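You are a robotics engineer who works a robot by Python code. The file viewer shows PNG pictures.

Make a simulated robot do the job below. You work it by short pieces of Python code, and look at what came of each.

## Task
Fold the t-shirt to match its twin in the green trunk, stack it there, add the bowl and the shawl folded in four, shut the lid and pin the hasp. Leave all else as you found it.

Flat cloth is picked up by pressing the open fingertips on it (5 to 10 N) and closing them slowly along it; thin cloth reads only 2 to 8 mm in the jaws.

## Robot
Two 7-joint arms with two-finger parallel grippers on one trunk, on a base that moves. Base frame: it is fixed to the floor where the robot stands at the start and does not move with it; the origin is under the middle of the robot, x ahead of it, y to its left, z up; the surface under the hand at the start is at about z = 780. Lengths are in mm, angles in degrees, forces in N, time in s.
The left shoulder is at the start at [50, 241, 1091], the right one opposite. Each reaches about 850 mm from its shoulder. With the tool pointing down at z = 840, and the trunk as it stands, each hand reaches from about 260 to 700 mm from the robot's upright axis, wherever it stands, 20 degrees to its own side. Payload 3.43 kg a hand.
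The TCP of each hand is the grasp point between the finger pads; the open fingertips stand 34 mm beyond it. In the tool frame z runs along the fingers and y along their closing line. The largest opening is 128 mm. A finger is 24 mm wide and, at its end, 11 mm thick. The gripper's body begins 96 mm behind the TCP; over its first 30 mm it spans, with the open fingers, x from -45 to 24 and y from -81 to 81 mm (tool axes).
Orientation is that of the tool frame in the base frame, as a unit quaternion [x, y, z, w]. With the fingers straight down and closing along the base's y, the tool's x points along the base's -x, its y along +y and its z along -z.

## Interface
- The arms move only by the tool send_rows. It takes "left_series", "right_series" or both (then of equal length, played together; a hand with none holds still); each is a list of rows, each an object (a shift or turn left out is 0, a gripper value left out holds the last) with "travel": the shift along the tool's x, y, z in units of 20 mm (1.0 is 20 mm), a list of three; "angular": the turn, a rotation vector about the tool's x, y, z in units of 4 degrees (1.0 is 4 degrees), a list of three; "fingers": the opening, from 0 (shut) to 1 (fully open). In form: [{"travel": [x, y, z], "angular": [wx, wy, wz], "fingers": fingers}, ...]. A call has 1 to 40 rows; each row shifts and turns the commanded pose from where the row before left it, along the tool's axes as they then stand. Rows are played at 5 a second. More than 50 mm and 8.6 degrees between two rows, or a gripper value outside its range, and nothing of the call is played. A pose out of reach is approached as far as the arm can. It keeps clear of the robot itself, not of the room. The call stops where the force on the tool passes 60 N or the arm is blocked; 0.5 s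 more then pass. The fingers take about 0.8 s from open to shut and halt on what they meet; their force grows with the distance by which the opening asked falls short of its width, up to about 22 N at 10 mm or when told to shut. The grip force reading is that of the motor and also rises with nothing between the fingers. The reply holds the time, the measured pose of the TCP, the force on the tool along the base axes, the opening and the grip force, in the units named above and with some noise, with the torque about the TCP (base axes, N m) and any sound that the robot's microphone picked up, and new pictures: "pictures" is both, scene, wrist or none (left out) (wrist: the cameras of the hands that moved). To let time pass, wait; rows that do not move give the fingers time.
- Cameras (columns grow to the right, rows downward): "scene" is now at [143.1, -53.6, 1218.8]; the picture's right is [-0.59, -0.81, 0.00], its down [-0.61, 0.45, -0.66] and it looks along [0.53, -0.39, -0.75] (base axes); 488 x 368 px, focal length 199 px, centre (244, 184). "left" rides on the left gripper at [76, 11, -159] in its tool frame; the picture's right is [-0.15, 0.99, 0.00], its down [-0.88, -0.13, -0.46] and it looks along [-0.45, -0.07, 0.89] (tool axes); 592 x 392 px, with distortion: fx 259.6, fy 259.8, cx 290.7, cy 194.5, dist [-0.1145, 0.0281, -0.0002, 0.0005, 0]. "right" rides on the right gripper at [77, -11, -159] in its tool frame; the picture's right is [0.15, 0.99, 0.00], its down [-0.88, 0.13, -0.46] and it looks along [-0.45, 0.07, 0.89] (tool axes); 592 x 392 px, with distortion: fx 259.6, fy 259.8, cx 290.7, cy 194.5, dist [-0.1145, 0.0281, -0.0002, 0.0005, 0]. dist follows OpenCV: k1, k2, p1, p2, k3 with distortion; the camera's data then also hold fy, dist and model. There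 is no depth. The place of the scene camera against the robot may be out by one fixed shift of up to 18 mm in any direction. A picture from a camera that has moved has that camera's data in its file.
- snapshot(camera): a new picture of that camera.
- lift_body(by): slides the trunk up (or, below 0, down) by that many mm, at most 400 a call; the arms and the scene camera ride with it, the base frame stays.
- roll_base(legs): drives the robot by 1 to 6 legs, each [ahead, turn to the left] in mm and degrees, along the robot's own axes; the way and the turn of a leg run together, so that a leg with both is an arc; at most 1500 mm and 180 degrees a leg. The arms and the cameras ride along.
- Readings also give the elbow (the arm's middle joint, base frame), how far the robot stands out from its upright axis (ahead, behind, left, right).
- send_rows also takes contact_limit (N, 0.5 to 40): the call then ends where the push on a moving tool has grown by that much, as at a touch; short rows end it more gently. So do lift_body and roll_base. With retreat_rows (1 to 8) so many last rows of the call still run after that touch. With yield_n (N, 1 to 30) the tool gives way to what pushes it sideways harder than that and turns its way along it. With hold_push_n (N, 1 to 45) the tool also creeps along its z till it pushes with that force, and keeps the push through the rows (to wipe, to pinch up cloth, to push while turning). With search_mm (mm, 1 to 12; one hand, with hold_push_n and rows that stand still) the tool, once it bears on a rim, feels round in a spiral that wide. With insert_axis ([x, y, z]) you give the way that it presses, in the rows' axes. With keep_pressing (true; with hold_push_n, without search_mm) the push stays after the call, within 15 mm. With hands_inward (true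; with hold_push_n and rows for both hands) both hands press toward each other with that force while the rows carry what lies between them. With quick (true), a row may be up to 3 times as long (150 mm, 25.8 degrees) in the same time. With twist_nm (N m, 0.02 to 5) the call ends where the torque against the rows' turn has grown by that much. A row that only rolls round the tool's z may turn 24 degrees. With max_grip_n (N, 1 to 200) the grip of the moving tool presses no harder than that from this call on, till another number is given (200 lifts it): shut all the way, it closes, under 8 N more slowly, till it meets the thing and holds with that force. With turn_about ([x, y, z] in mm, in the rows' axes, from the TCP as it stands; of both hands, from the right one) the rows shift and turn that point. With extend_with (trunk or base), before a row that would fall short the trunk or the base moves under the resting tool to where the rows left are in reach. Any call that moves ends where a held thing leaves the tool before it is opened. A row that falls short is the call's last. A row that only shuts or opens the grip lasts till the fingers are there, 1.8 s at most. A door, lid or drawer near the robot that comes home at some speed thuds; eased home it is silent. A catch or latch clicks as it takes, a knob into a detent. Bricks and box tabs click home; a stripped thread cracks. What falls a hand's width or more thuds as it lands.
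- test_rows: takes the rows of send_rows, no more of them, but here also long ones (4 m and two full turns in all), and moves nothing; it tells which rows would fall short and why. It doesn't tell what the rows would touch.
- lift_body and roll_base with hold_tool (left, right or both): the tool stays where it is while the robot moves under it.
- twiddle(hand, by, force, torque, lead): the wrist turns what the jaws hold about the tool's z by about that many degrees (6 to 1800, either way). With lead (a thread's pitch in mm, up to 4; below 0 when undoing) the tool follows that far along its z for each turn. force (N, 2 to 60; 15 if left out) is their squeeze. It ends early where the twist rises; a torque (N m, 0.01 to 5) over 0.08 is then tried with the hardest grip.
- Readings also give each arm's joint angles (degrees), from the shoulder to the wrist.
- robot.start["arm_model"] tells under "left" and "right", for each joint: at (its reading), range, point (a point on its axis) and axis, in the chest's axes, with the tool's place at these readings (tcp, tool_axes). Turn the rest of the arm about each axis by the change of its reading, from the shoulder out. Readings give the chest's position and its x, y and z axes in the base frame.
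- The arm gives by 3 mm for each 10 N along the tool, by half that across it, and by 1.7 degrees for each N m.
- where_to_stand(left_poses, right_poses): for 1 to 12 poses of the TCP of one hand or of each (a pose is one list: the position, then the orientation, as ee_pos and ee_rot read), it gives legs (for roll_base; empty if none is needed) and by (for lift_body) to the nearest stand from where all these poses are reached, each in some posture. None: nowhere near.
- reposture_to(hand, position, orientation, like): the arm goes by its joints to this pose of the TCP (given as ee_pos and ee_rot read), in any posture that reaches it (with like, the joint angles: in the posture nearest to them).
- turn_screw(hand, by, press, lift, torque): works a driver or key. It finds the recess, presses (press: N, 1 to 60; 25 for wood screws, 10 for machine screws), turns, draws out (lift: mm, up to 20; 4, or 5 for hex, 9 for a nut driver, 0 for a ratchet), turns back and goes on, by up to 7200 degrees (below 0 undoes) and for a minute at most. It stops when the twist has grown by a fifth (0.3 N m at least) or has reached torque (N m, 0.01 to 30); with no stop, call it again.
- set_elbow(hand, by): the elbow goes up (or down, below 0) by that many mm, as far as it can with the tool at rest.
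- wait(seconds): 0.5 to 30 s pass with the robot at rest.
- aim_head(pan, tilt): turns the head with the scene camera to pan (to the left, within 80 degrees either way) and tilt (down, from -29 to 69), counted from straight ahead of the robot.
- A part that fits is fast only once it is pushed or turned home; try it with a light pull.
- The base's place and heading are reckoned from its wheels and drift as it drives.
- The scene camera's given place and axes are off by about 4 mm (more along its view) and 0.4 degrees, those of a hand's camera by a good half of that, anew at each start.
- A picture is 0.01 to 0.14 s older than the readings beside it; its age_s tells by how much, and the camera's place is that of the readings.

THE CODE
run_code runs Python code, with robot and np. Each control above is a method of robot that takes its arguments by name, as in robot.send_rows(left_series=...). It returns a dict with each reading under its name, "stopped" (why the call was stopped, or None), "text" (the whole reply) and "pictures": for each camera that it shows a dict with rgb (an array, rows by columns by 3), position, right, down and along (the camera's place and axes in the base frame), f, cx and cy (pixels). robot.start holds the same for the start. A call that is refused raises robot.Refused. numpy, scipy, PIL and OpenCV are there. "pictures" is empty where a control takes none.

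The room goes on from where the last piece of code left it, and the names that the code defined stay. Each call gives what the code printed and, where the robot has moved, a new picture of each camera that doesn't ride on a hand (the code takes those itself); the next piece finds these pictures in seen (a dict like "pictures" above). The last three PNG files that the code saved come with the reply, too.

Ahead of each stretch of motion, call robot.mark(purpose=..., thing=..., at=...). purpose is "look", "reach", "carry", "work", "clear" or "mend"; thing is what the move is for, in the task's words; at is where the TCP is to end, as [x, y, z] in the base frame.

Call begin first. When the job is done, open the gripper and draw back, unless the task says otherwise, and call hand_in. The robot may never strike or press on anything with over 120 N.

Request:
begin()

```text
The code runs in /workdir/runs/start0.
clock: 0.0
left_ee_pos: [507.7, 27.1, 966.0]
left_ee_rot: [-0.001, 1.0, 0.0, 0.0]
left_force: [0.0, 0.0, 0.0]
left_ft_torque: [0.0, 0.0, 0.0]
left_width: 128.0
left_grasp_force: 0.0
left_joint angles: [103.2, 10.9, -89.4, 71.9, 101.5, -96.9, 61.9]
left_elbow: [350.0, 280.0, 1162.0]
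right_ee_pos: [478.6, -370.9, 1037.4]
right_ee_rot: [0.0, 1.0, 0.0, 0.001]
right_force: [0.0, 0.0, 0.0]
right_ft_torque: [0.0, 0.0, 0.0]
right_width: 128.0
right_grasp_force: 0.1
right_joint angles: [128.1, 54.6, -112.5, 83.1, -70.0, 101.8, -153.8]
right_elbow: [208.0, -483.0, 1205.0]
trunk travel left (down, up): [-262.0, 139.0]
robot x, y, heading: [0.5, -0.4, 0.2]
stands out: [550.0, 280.0, 340.0, 550.0]
chest position: [-0.0, -0.0, 1091.0]
chest axes: [[1.0, 0.0, 0.0], [0.0, 1.0, 0.0], [0.0, 0.0, 1.0]]
head pan, tilt: [-36.2, 48.9]
at 0 s; pictures: scene
```

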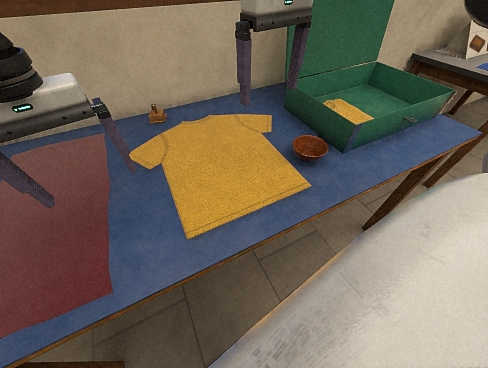

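```python
import numpy as np, cv2, json
from PIL import Image
s=robot.start
for k,v in s.items():
    if k!='pictures': print(k, v)
def save(p,name,scale=2):
    im=Image.fromarray(p['rgb']); 
    im=im.resize((im.width*scale,im.height*scale),Image.LANCZOS); im.save(name)
P={}
for c in ['scene','left','right']:
    r=robot.snapshot(camera=c)
    p=r['pictures'][c]; P[c]=p
    print(c,{k:v for k,v in p.items() if k!='rgb'})
    save(p,f'{c}0.png',3 if c=='scene' else 2)
```

```text
stopped None
text clock: 0.0
left_ee_pos: [507.7, 27.1, 966.0]
left_ee_rot: [-0.001, 1.0, 0.0, 0.0]
left_force: [0.0, 0.0, 0.0]
left_ft_torque: [0.0, 0.0, 0.0]
left_width: 128.0
left_grasp_force: 0.0
left_joint angles: [103.2, 10.9, -89.4, 71.9, 101.5, -96.9, 61.9]
left_elbow: [350.0, 280.0, 1162.0]
right_ee_pos: [478.6, -370.9, 1037.4]
right_ee_rot: [0.0, 1.0, 0.0, 0.001]
right_force: [0.0, 0.0, 0.0]
right_ft_torque: [0.0, 0.0, 0.0]
right_width: 128.0
right_grasp_force: 0.1
right_joint angles: [128.1, 54.6, -112.5, 83.1, -70.0, 101.8, -153.8]
right_elbow: [208.0, -483.0, 1205.0]
trunk travel left (down, up): [-262.0, 139.0]
robot x, y, heading: [0.5, -0.4, 0.2]
stands out: [550.0, 280.0, 340.0, 550.0]
chest position: [-0.0, -0.0, 1091.0]
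chest axes: [[1.0, 0.0, 0.0], [0.0, 1.0, 0.0], [0.0, 0.0, 1.0]]
head pan, tilt: [-36.2, 48.9]
clock 0.0
left_ee_pos [507.7, 27.1, 966.0]
left_ee_rot [-0.001, 1.0, 0.0, 0.0]
left_force [0.0, 0.0, 0.0]
left_ft_torque [0.0, 0.0, 0.0]
left_width 128.0
left_grasp_force 0.0
left_joint angles [103.2, 10.9, -89.4, 71.9, 101.5, -96.9, 61.9]
left_elbow [350.0, 280.0, 1162.0]
right_ee_pos [478.6, -370.9, 1037.4]
right_ee_rot [0.0, 1.0, 0.0, 0.001]
right_force [0.0, 0.0, 0.0]
right_ft_torque [0.0, 0.0, 0.0]
right_width 128.0
right_grasp_force 0.1
right_joint angles [128.1, 54.6, -112.5, 83.1, -70.0, 101.8, -153.8]
right_elbow [208.0, -483.0, 1205.0]
trunk travel left (down, up) [-262.0, 139.0]
robot x, y, heading [0.5, -0.4, 0.2]
stands out [550.0, 280.0, 340.0, 550.0]
chest position [-0.0, -0.0, 1091.0]
chest axes [[1.0, 0.0, 0.0], [0.0, 1.0, 0.0], [0.0, 0.0, 1.0]]
head pan, tilt [-36.2, 48.9]
arm_model {'left': {'at': [103.24, 10.86, -89.39, 71.89, 101.45, -96.94, 61.9], 'range': [[-66.0, 170.0], [-23.0, 147.0], [-147.0, 147.0], [2.0, 144.0], [-164.0, 164.0], [-115.0, 115.0], [-172.0, 172.0]], 'point': [[50.0, 176.7, 0.0], [50.0, 241.1, 0.0], [138.9, 258.7, 20.9], [350.0, 279.9, 70.8], [412.1, 205.6, 86.3], [507.7, 27.1, 110.9], [507.7, 27.1, 55.9]], 'axis': [[0.0, -1.0, 0.0], [-0.2289, 0.0, 0.9734], [-0.956, -0.1883, -0.2248], [0.2309, -0.0105, -0.9729], [-0.469, 0.8749, -0.1208], [-0.8813, -0.4725, 0.0], [0.0001, -0.0001, 1.0]], 'slides': [False, False, False, False, False, False, False], 'tcp': [507.7, 27.1, -125.1], 'tool_axes': [[-1.0, -0.0016, 0.0001], [-0.0016, 1.0, 0.0001], [-0.0001, 0.0001, -1.0]]}, 'right': {'at': [128.07, 54.65, -112.45, 83.07, -70.02, 101.78, -153.75], 'range': [[-66.0, 170.0], [-23.0, 147.0], [-147.0, 147.0], [2.0, 144.0], [-164.0, 164.0], [-115.0, 115.0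], [-172.0, 172.0]], 'point': [[50.0, -176.8, 0.0], [50.0, -241.2, 0.0], [92.4, -317.0, 33.2], [207.8, -483.3, 113.9], [299.1, -459.3, 140.4], [478.2, -371.1, 182.4], [478.3, -371.0, 127.4]], 'axis': [[0.0, -1.0, 0.0], [0.6167, 0.0, -0.7872], [0.4555, -0.8156, 0.3568], [-0.3247, 0.221, 0.9196], [0.8778, 0.4324, 0.2061], [-0.4419, 0.8971, 0.0], [0.0018, 0.0008, -1.0]], 'slides': [False, False, False, False, False, False, False], 'tcp': [478.6, -370.9, -53.6], 'tool_axes': [[-1.0, 0.0005, -0.0018], [0.0005, 1.0, 0.0008], [0.0018, 0.0008, -1.0]]}}
scene {'position': array([ 143.1,  -53.6, 1218.8]), 'right': array([-0.5911, -0.8066,  0.    ]), 'down': array([-0.6082,  0.4457, -0.6569]), 'along': array([ 0.5298, -0.3883, -0.754 ]), 'f': 199.1, 'cx': 244.0, 'cy': 184.0, 'age_s': 0.028}
left {'position': array([ 431.8,   39.1, 1124.8]), 'right': array([1.462e-01, 9.893e-01, 7.000e-04]), 'down': array([ 0.8813, -0.1306,  0.4542]), 'along': array([ 0.4494, -0.0658, -0.8909]), 'f': 259.6, 'cx': 290.7, 'cy': 194.5, 'fy': 259.8, 'dist': array([-0.1145,  0.0281, -0.0002,  0.0005,  0.    ]), 'model': 'radial', 'age_s': 0.034}
right {'position': array([ 401.5, -382.2, 1196.8]), 'right': array([-0.1446,  0.9895,  0.0018]), 'down': array([0.8806, 0.1279, 0.4563]), 'along': array([ 0.4512,  0.0676, -0.8899]), 'f': 259.6, 'cx': 290.7, 'cy': 194.5, 'fy': 259.8, 'dist': array([-0.1145,  0.0281, -0.0002,  0.0005,  0.    ]), 'model': 'radial', 'age_s': 0.026}
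at 0 s; pictures: scene0.png, left0.png, right0.png
```

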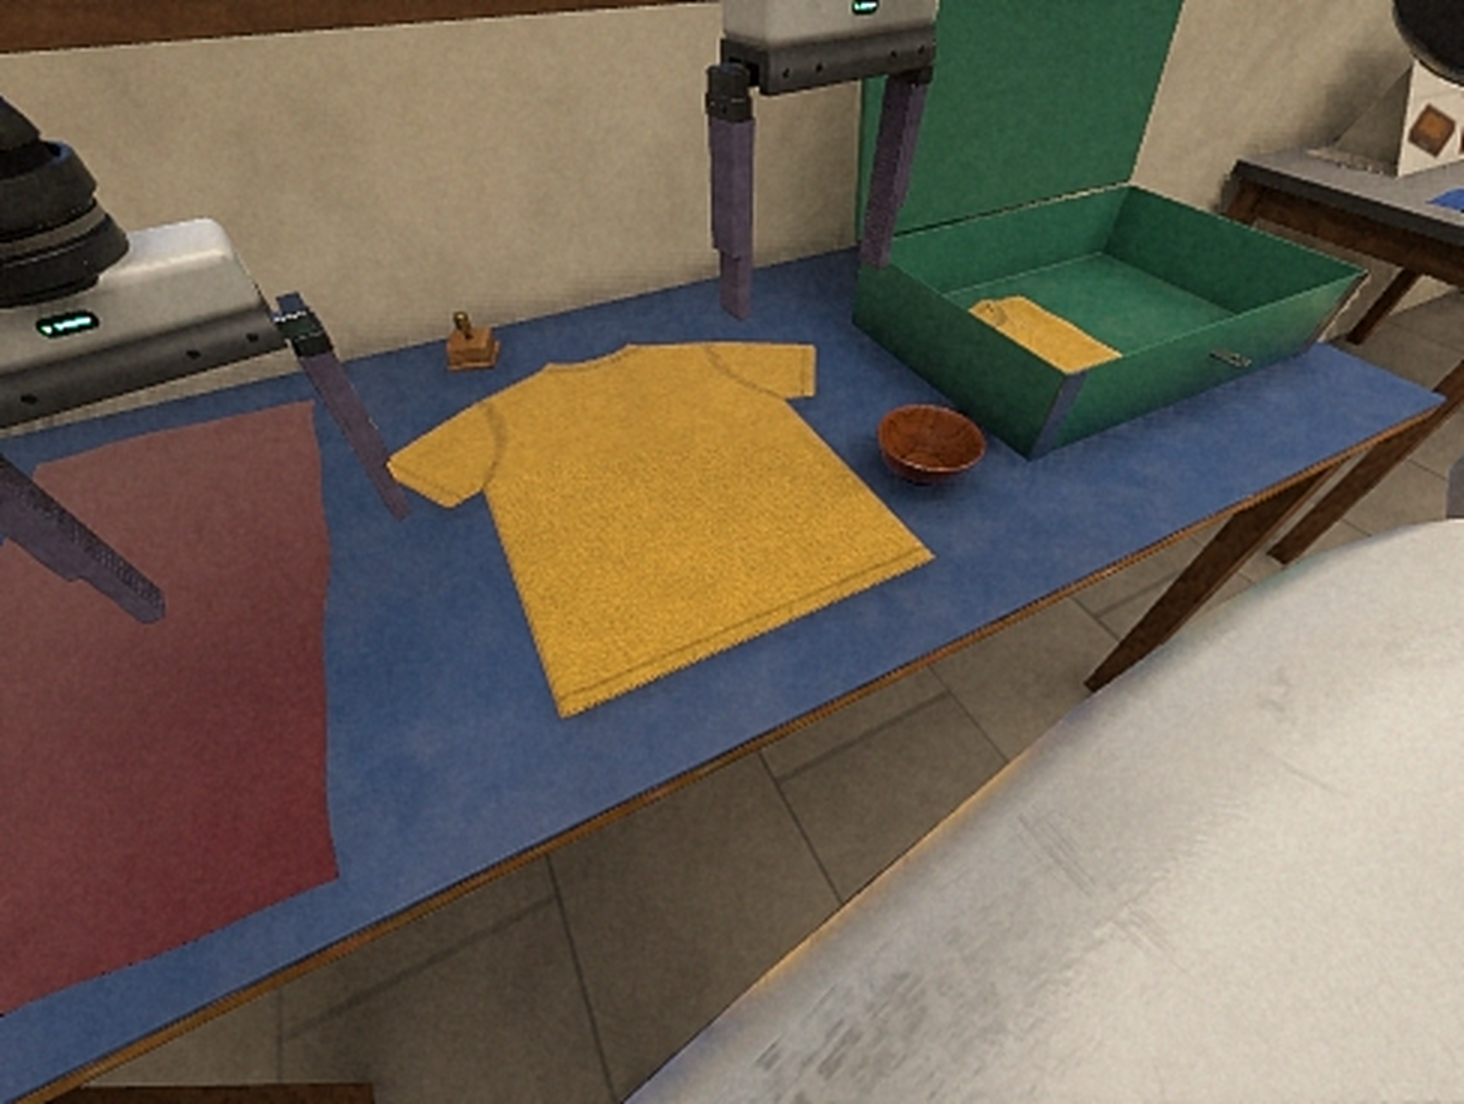

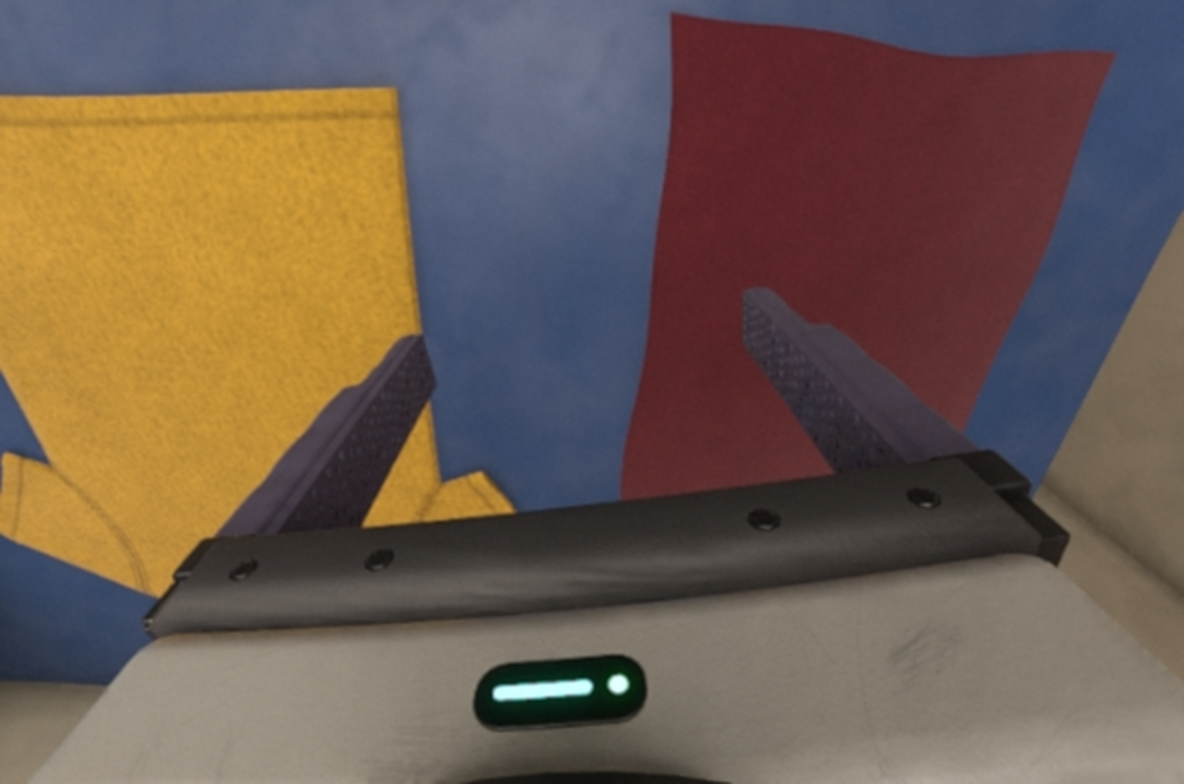

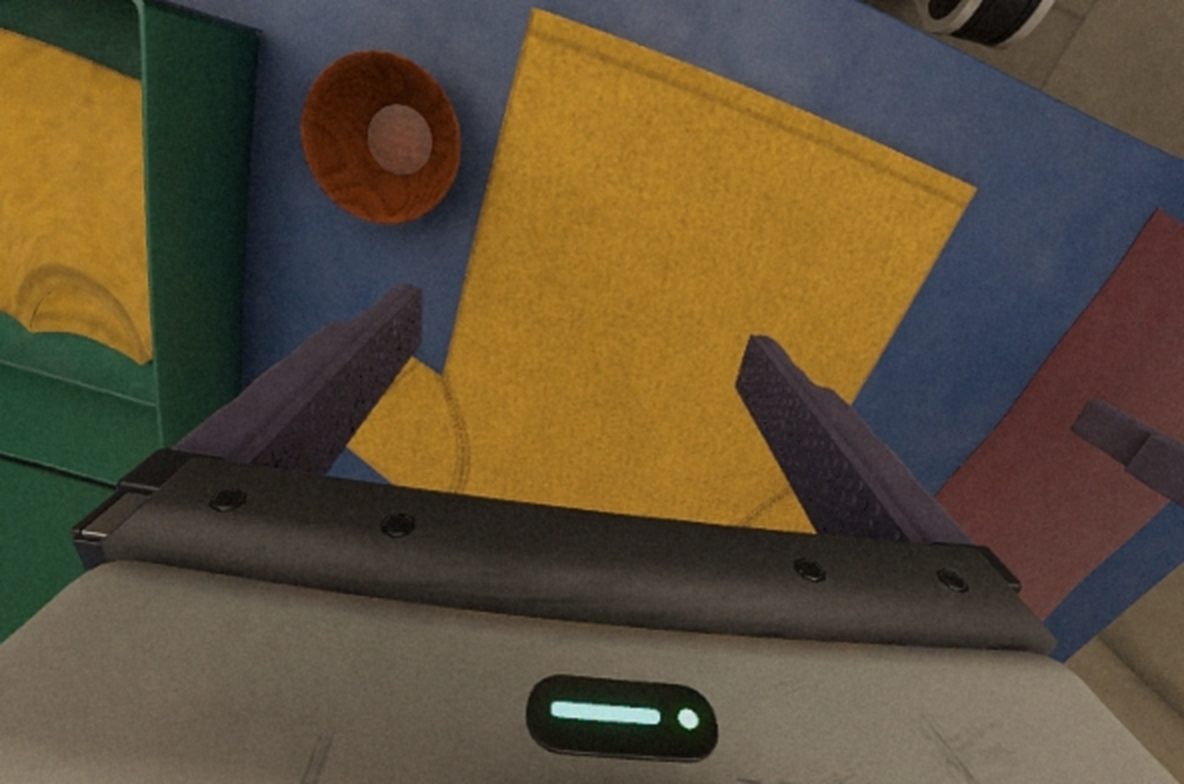

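```python
from scipy.spatial.transform import Rotation as Rot
def proj(p,X):
    X=np.asarray(X,float); d=X-np.array(p['position'])
    x=d@np.array(p['right']); y=d@np.array(p['down']); z=d@np.array(p['along'])
    z=np.where(z<1,np.nan,z)
    a=x/z; b=y/z
    if 'dist' in p and p['dist'] is not None:
        k1,k2,p1,p2,k3=p['dist']; r2=a*a+b*b
        f=1+k1*r2+k2*r2*r2+k3*r2**3
        a,b=a*f+2*p1*a*b+p2*(r2+2*a*a), b*f+p1*(r2+2*b*b)+2*p2*a*b
    return np.stack([p['f']*a+p['cx'], p.get('fy',p['f'])*b+p['cy']],-1)
def ray(p,u,v):
    a=(u-p['cx'])/p['f']; b=(v-p['cy'])/p.get('fy',p['f'])
    if 'dist' in p and p['dist'] is not None:
        K=np.array([[p['f'],0,p['cx']],[0,p['fy'],p['cy']],[0,0,1]])
        q=cv2.undistortPointsIter(np.array([[[u,v]]],float),K,np.array(p['dist']),None,None,(3,100,1e-9))[0,0]; a,b=q
    d=a*np.array(p['right'])+b*np.array(p['down'])+np.array(p['along'])
    return np.array(p['position'],float), d/np.linalg.norm(d)
def onz(p,u,v,z=780):
    o,d=ray(p,u,v); return o+d*(z-o[2])/d[2]
def tri(*obs):
    A=np.zeros((3,3)); b=np.zeros(3); rs=[]
    for p,u,v in obs:
        o,d=ray(p,u,v); M=np.eye(3)-np.outer(d,d); A+=M; b+=M@o; rs.append((o,M))
    X=np.linalg.solve(A,b)
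    return X,[float(np.linalg.norm(M@(X-o))) for o,M in rs]
def ortho(p,xr,yr,z=780,s=1.0,grid=50,name=None):
    # image: up=+x, left=+y
    xs=np.arange(xr[1],xr[0],-1/s); ys=np.arange(yr[1],yr[0],-1/s)
    X,Y=np.meshgrid(xs,ys,indexing='ij')
    uv=proj(p,np.stack([X,Y,np.full_like(X,z)],-1)).astype(np.float32)
    uv=np.nan_to_num(uv,nan=-10)
    im=cv2.remap(p['rgb'],uv[...,0],uv[...,1],cv2.INTER_CUBIC)
    if grid:
        ov=im.copy()
        for x in range(int(np.ceil(xr[0]/grid))*grid,int(xr[1])+1,grid):
            r=int(round((xr[1]-x)*s)); cv2.line(ov,(0,r),(im.shape[1],r),(255,255,255),1)
        for y in range(int(np.ceil(yr[0]/grid))*grid,int(yr[1])+1,grid):
            c=int(round((yr[1]-y)*s)); cv2.line(ov,(c,0),(c,im.shape[0]),(255,255,255),1)
        im=cv2.addWeighted(ov,0.25,im,0.75,0)
        for x in range(int(np.ceil(xr[0]/grid))*grid,int(xr[1])+1,grid):
            r=int(round((xr[1]-x)*s)); cv2.putText(im,str(x),(2,r-2),0,0.4,(255,255,255),1)
        for y in range(int(np.ceil(yr[0]/grid))*grid,int(yr[1])+1,grid):
            c=int(round((yr[1]-y)*s)); cv2.putText(im,str(y),(c+2,12),0,0.4,(255,255,255),1)
    if name: Image.fromarray(im).save(name)
    return im
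for c in P: ortho(P[c],(150,900),(-1100,500),name=f'o_{c}.png')
```

```text
at 0 s; pictures: o_scene.png, o_left.png, o_right.png
```

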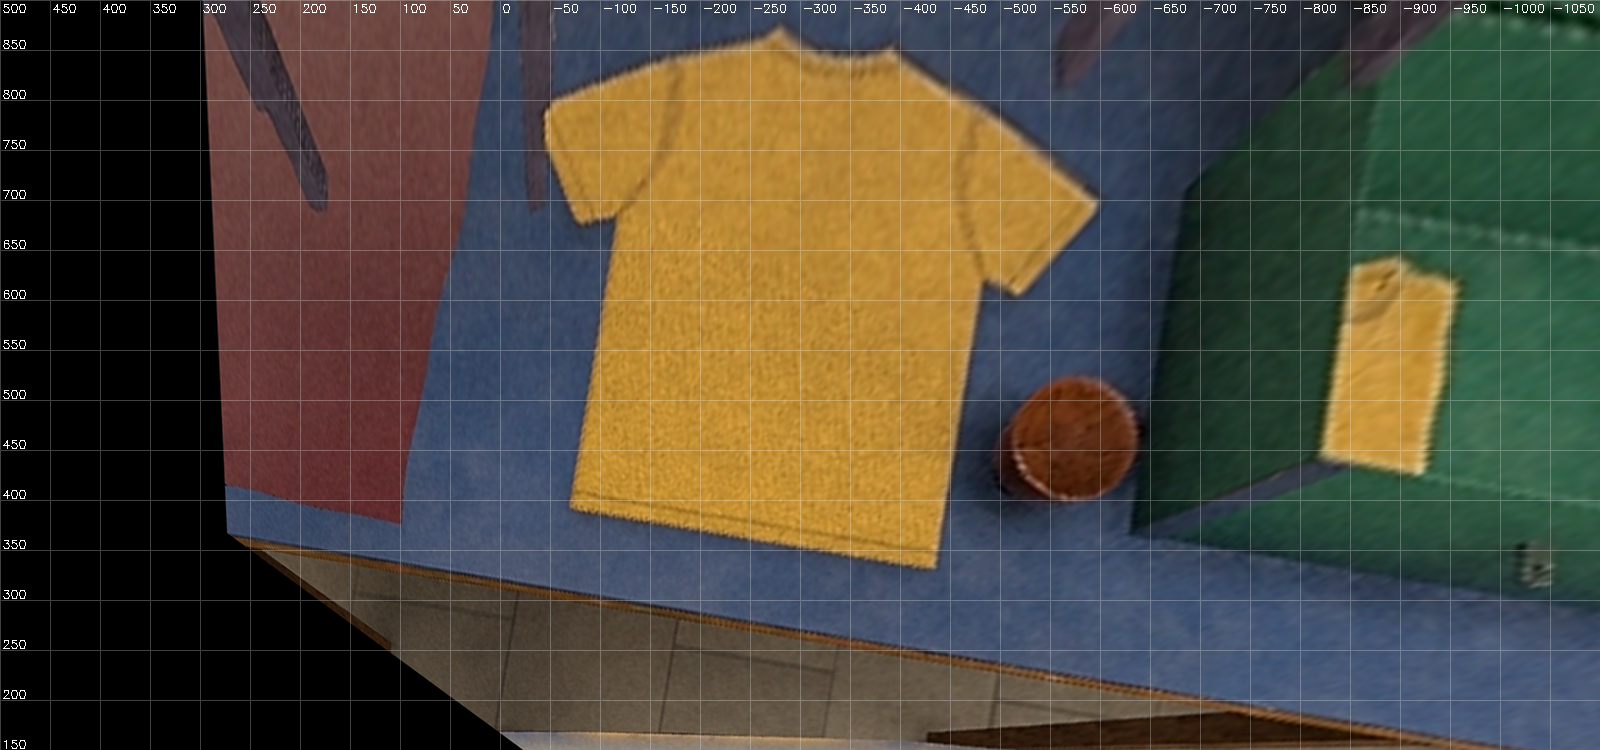

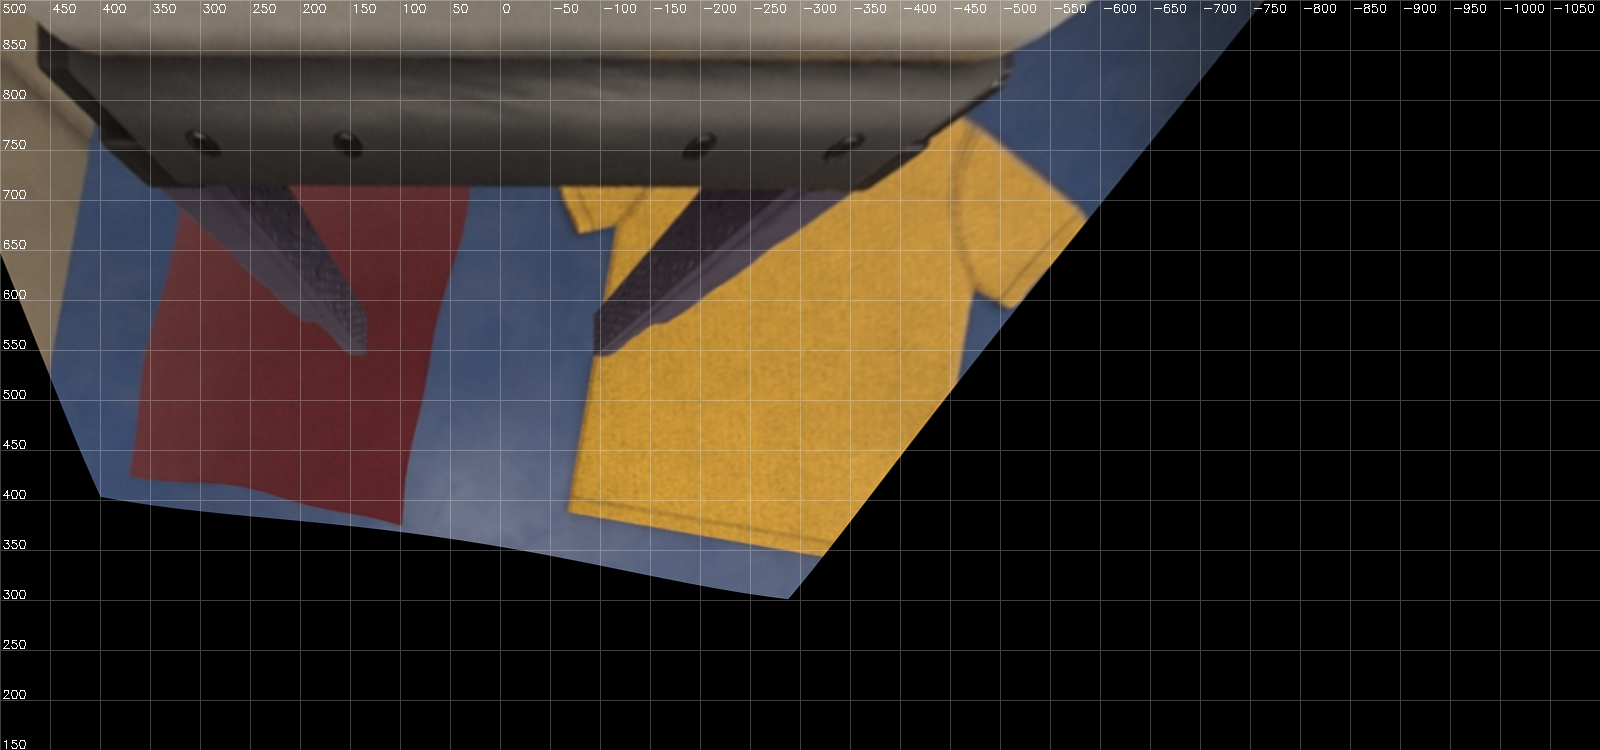

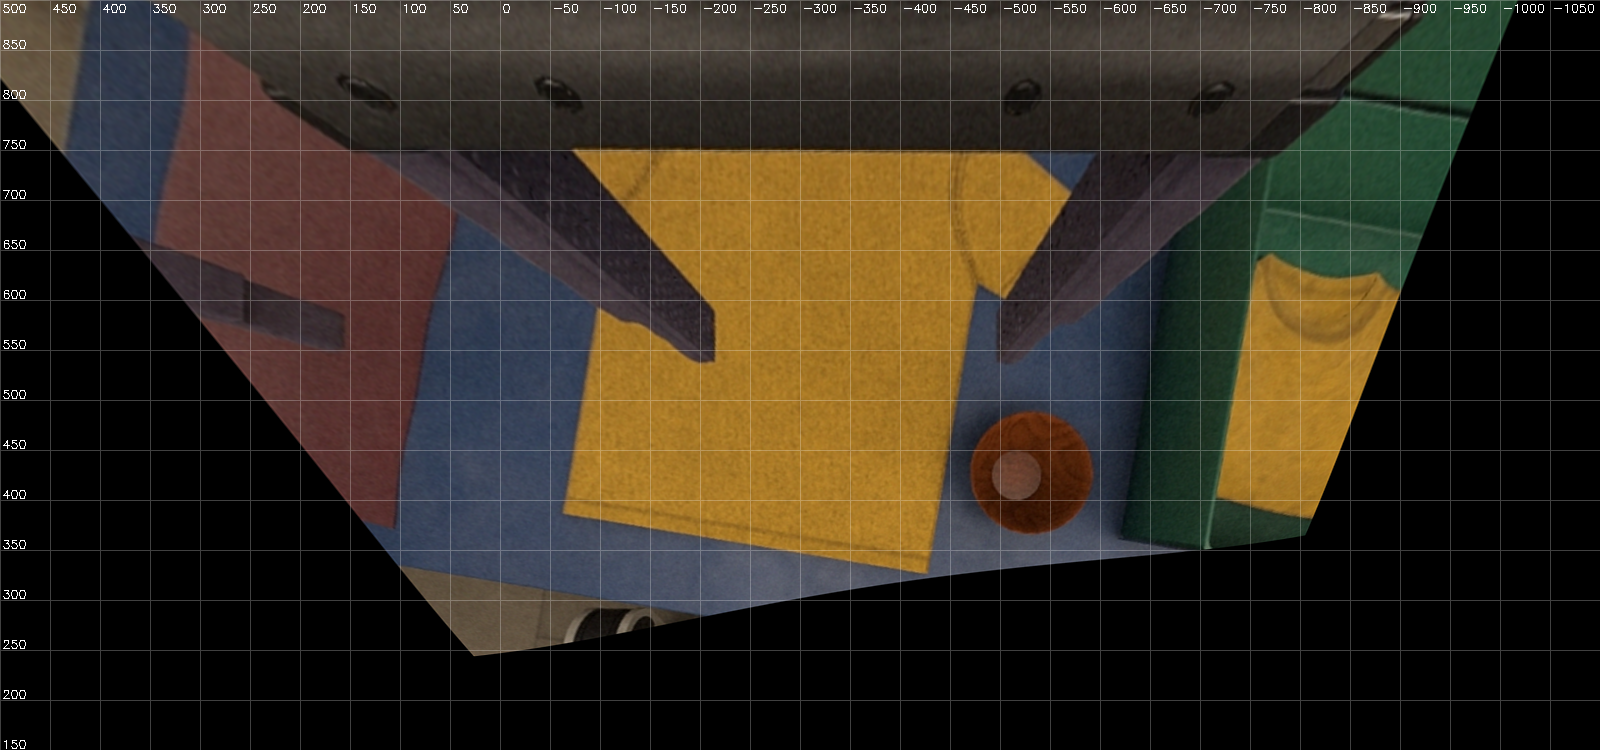

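```python
robot.mark(purpose="look",thing="green trunk and the twin",at=[478.6,-370.9,1037.4])
r=robot.aim_head(pan=-58,tilt=22)
P['s1']=r['pictures']['scene']; save(P['s1'],'s1.png',3)
print(r['text'])
```

```text
clock: 1.3
left_ee_pos: [507.7, 27.1, 966.0]
left_ee_rot: [-0.001, 1.0, 0.0, 0.0]
left_force: [0.1, 0.0, 0.0]
left_ft_torque: [-0.01, 0.02, 0.0]
left_width: 128.0
left_grasp_force: 0.2
left_joint angles: [103.2, 10.9, -89.4, 71.9, 101.5, -96.9, 61.9]
left_elbow: [350.0, 280.0, 1162.0]
right_ee_pos: [478.6, -370.9, 1037.5]
right_ee_rot: [0.0, 1.0, 0.0, 0.001]
right_force: [0.0, 0.1, 0.0]
right_ft_torque: [0.0, 0.0, -0.01]
right_width: 128.0
right_grasp_force: 0.0
right_joint angles: [128.1, 54.6, -112.5, 83.1, -70.0, 101.8, -153.8]
right_elbow: [208.0, -483.0, 1205.0]
trunk travel left (down, up): [-262.0, 139.0]
robot x, y, heading: [0.5, -0.4, 0.2]
stands out: [550.0, 280.0, 340.0, 550.0]
chest position: [-0.0, -0.0, 1091.0]
chest axes: [[1.0, 0.0, 0.0], [0.0, 1.0, 0.0], [0.0, 0.0, 1.0]]
head pan, tilt: [-58.1, 22.0]
at 1 s; pictures: scene, s1.png
```

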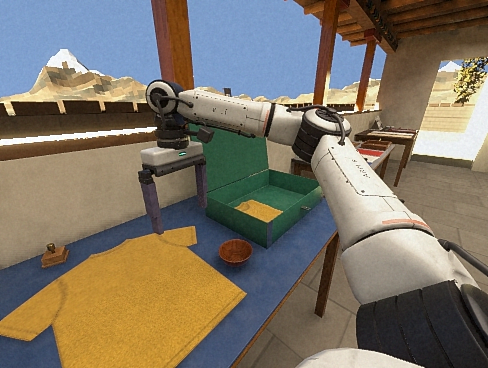

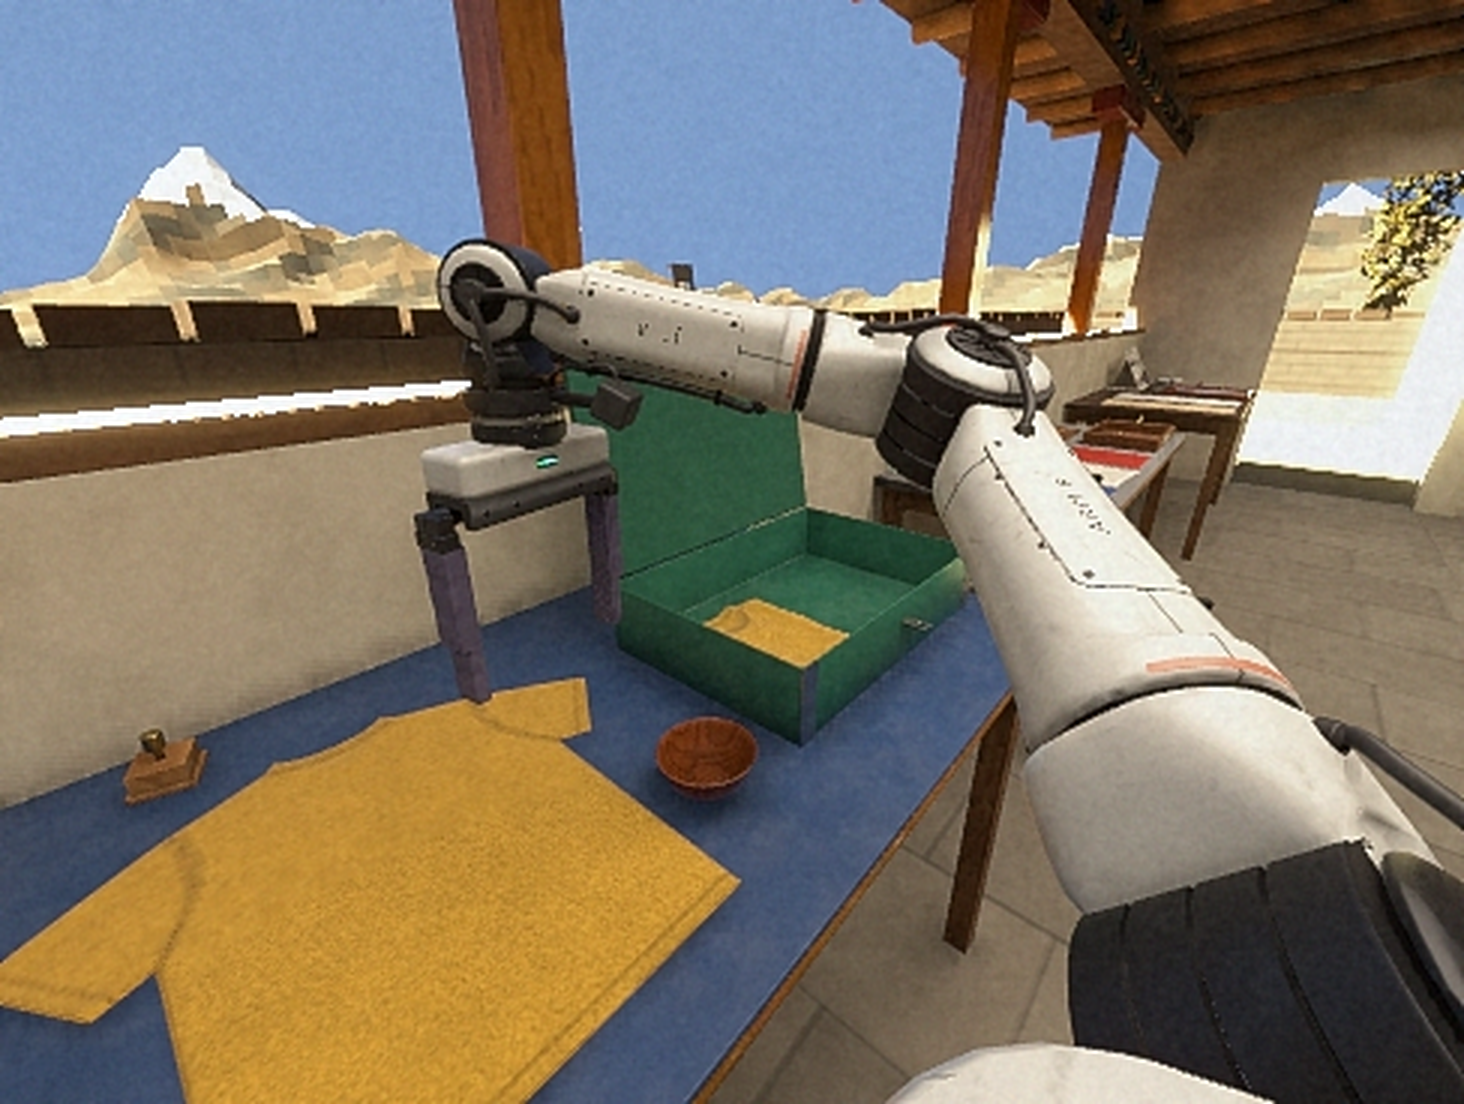

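```python
robot.mark(purpose="look",thing="shawl and the floor at the left",at=[507.7,27.1,966.0])
r=robot.aim_head(pan=35,tilt=52)
P['s2']=r['pictures']['scene']; save(P['s2'],'s2.png',3)
print(P['s2']['position'],P['s1']['position'])
```

```text
[ 141.2   49.7 1213.9] [ 128.5  -94.  1267.1]
at 3 s; pictures: scene, s2.png
```

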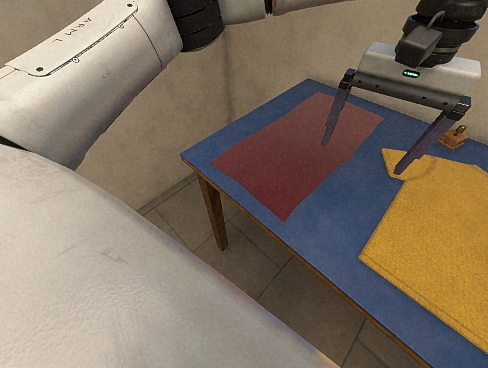

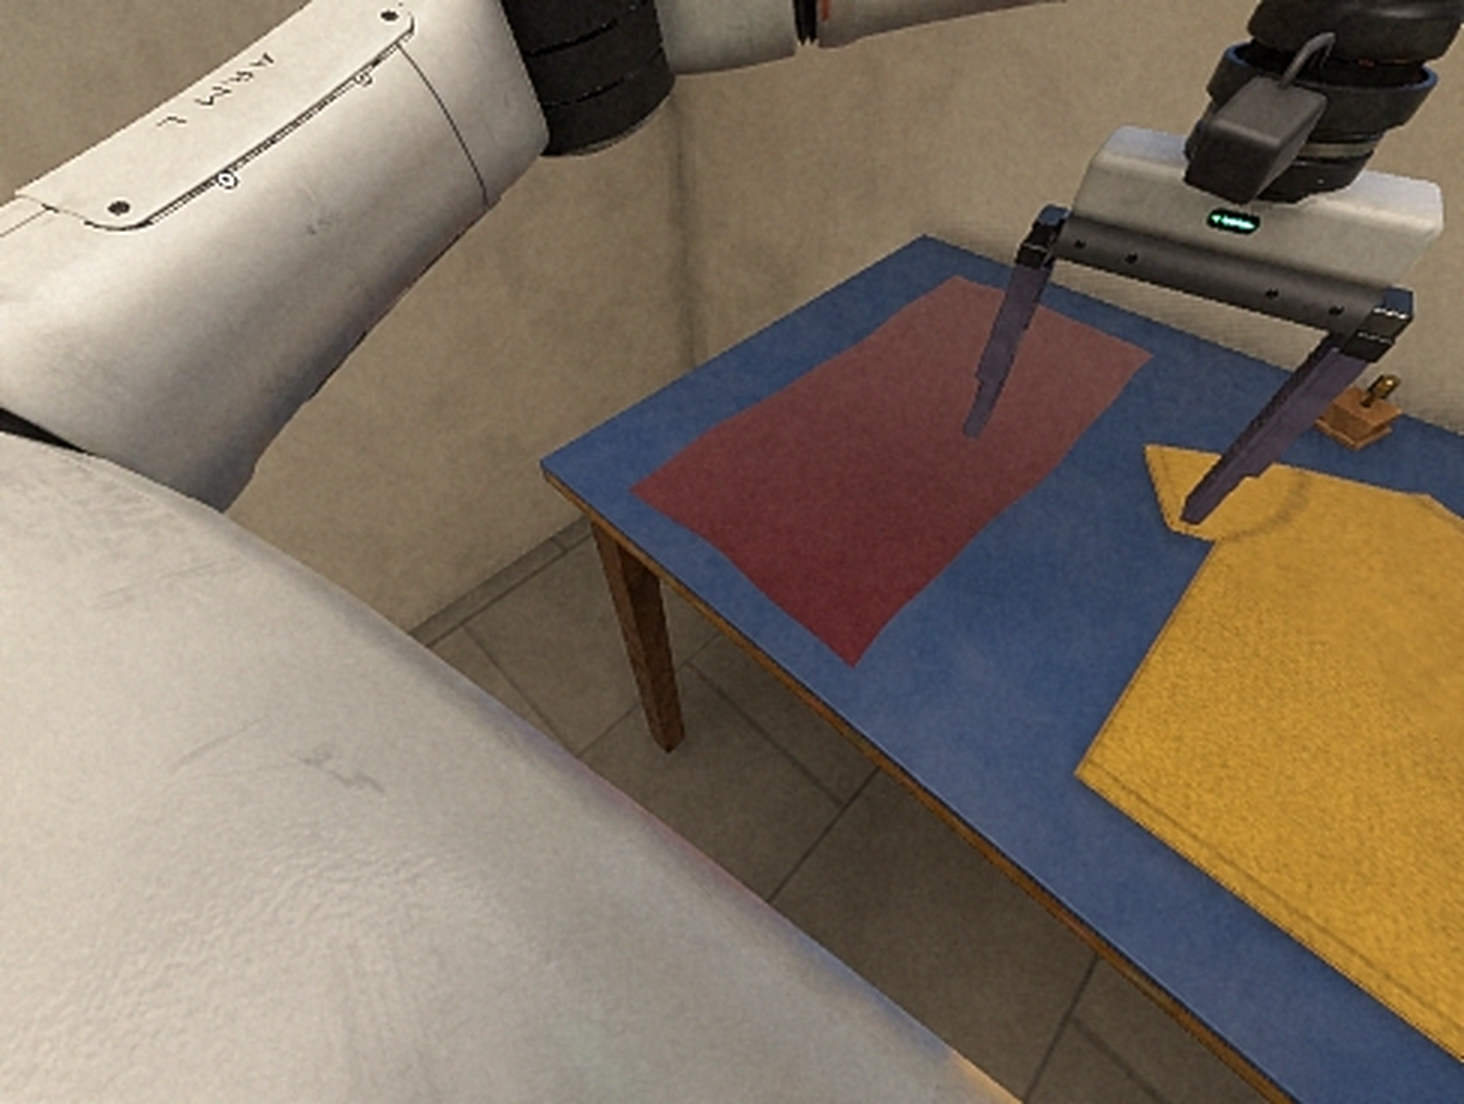

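```python
def px(name,u,v,sc,z=780): return onz(P[name],(u+0.5)/sc-0.5,(v+0.5)/sc-0.5,z)
def o(name,u,v,sc): return (P[name],(u+0.5)/sc-0.5,(v+0.5)/sc-0.5)
a=px('s2',541,461,3); b=px('scene',1443,397,3); print(a,b,np.degrees(np.arctan2((a-b)[0],(a-b)[1])))
TH=-np.arctan2((a-b)[0],(a-b)[1])
U=np.array([np.cos(TH),np.sin(TH),0]); V=np.array([-np.sin(TH),np.cos(TH),0]); Z=np.array([0,0,1.])
def T(X): X=np.asarray(X,float); return np.round([X@U,X@V,X[2]],1)
def B(t): return t[0]*U+t[1]*V+t[2]*Z
print('table',T(a),T(b),T(px('s2',925,235,3)))
print('hemL',tri(o('scene',563,717,3),o('left',397,88,2),o('right',977,188,2),o('s2',1075,773,3)))
print('hemR',tri(o('scene',935,556,3),o('right',533,8,2),o('s1',741,880,3)))
print('hemL hand',tri(o('left',397,88,2),o('right',977,188,2)))
print('shawl near R',tri(o('scene',338,877,3),o('left',672,13,2),o('right',1157,208,2),o('s2',853,666,3)))
for n,pt in dict(shawlNL=(631,490),shawlNR=(853,666),shawlFL=(955,275),shawlFR=(1153,354)).items(): print(n,T(px('s2',*pt,3)))
print('leg',T(px('s2',668,751,3,0)),T(px('s1',957,952,3,0)),T(px('scene',1092,690,3,0)))
print('trunk NLbot',T(px('scene',1030,459,3)),T(px('s1',800,745,3)),T(px('right',258,31,2)))
print('trunk FLbot',T(px('scene',853,322,3)),T(px('s1',616,645,3)))
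print('trunk NRbot',T(px('scene',1308,350,3)))
def orthoT(p,ur,vr,z=780,s=1.0,grid=50,name=None):
    us=np.arange(ur[1],ur[0],-1/s); vs=np.arange(vr[1],vr[0],-1/s)
    A,Bb=np.meshgrid(us,vs,indexing='ij')
    X=A[...,None]*U+Bb[...,None]*V+z*Z
    uv=np.nan_to_num(proj(p,X).astype(np.float32),nan=-10)
    im=cv2.remap(p['rgb'],uv[...,0],uv[...,1],cv2.INTER_CUBIC)
    if grid:
        ov=im.copy()
        gu=range(int(np.ceil(ur[0]/grid))*grid,int(ur[1])+1,grid); gv=range(int(np.ceil(vr[0]/grid))*grid,int(vr[1])+1,grid)
        for x in gu: r=int(round((ur[1]-x)*s)); cv2.line(ov,(0,r),(im.shape[1],r),(255,255,255),1)
        for y in gv: c=int(round((vr[1]-y)*s)); cv2.line(ov,(c,0),(c,im.shape[0]),(255,255,255),1)
        im=cv2.addWeighted(ov,0.25,im,0.75,0)
        for x in gu: r=int(round((ur[1]-x)*s)); cv2.putText(im,str(x),(2,r-2),0,0.4,(255,255,255),1)
        for y in gv: c=int(round((vr[1]-y)*s)); cv2.putText(im,str(y),(c+2,12),0,0.4,(255,255,255),1)
    if name: Image.fromarray(im).save(name)
    return im
orthoT(P['s2'],(250,1100),(-500,700),name='o_s2.png')
orthoT(P['scene'],(250,1100),(-1300,200),name='o_s.png')
def crop(p,x0,y0,x1,y1,sc,name=None):
    im=Image.fromarray(p['rgb'][y0:y1,x0:x1]); im=im.resize((im.width*sc,im.height*sc),Image.BICUBIC)
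    if name: im.save(name)
    return im
crop(P['scene'],270,40,470,170,7,'c.png')
```

```text
[403.55279532 477.60748016 780.        ] [  132.56507556 -1156.18425691   780.        ] 9.417586561064526
table [320.  537.2 780. ] [  320.  -1118.9   780. ] [1037.8  535.1  780. ]
hemL (array([388.95190323, -68.1286903 , 786.95829541]), [2.307913661751486, 3.796365470558109, 1.6721058496466372, 2.11018671703122])
hemR (array([ 328.30121431, -426.2103263 ,  791.74980814]), [1.0286780390869272, 1.5754225024677078, 1.968463516623595])
hemL hand (array([388.36695787, -65.25902203, 783.52098586]), [1.1862227509762495, 1.1862227509761785])
shawl near R (array([374.4543645 ,  97.79989585, 786.60496396]), [1.3579597979590514, 2.036474857397733, 1.9236603399667667, 1.0433769551492382])
shawlNL [358.8 437.4 780. ]
shawlNR [358. 159. 780.]
shawlFL [961.3 434.3 780. ]
shawlFR [962.3 153.6 780. ]
leg [347.1 468.9   0. ] [  353.6 -1036.5     0. ] [  366.4 -1046.3     0. ]
trunk NLbot [ 465.4 -564.7  780. ] [ 467.4 -564.7  780. ] [ 458.9 -553.1  780. ]
trunk FLbot [ 813.3 -562.4  780. ] [ 822.1 -565.4  780. ]
trunk NRbot [  464.6 -1080.4   780. ]
at 3 s; pictures: o_s2.png, o_s.png, c.png
```

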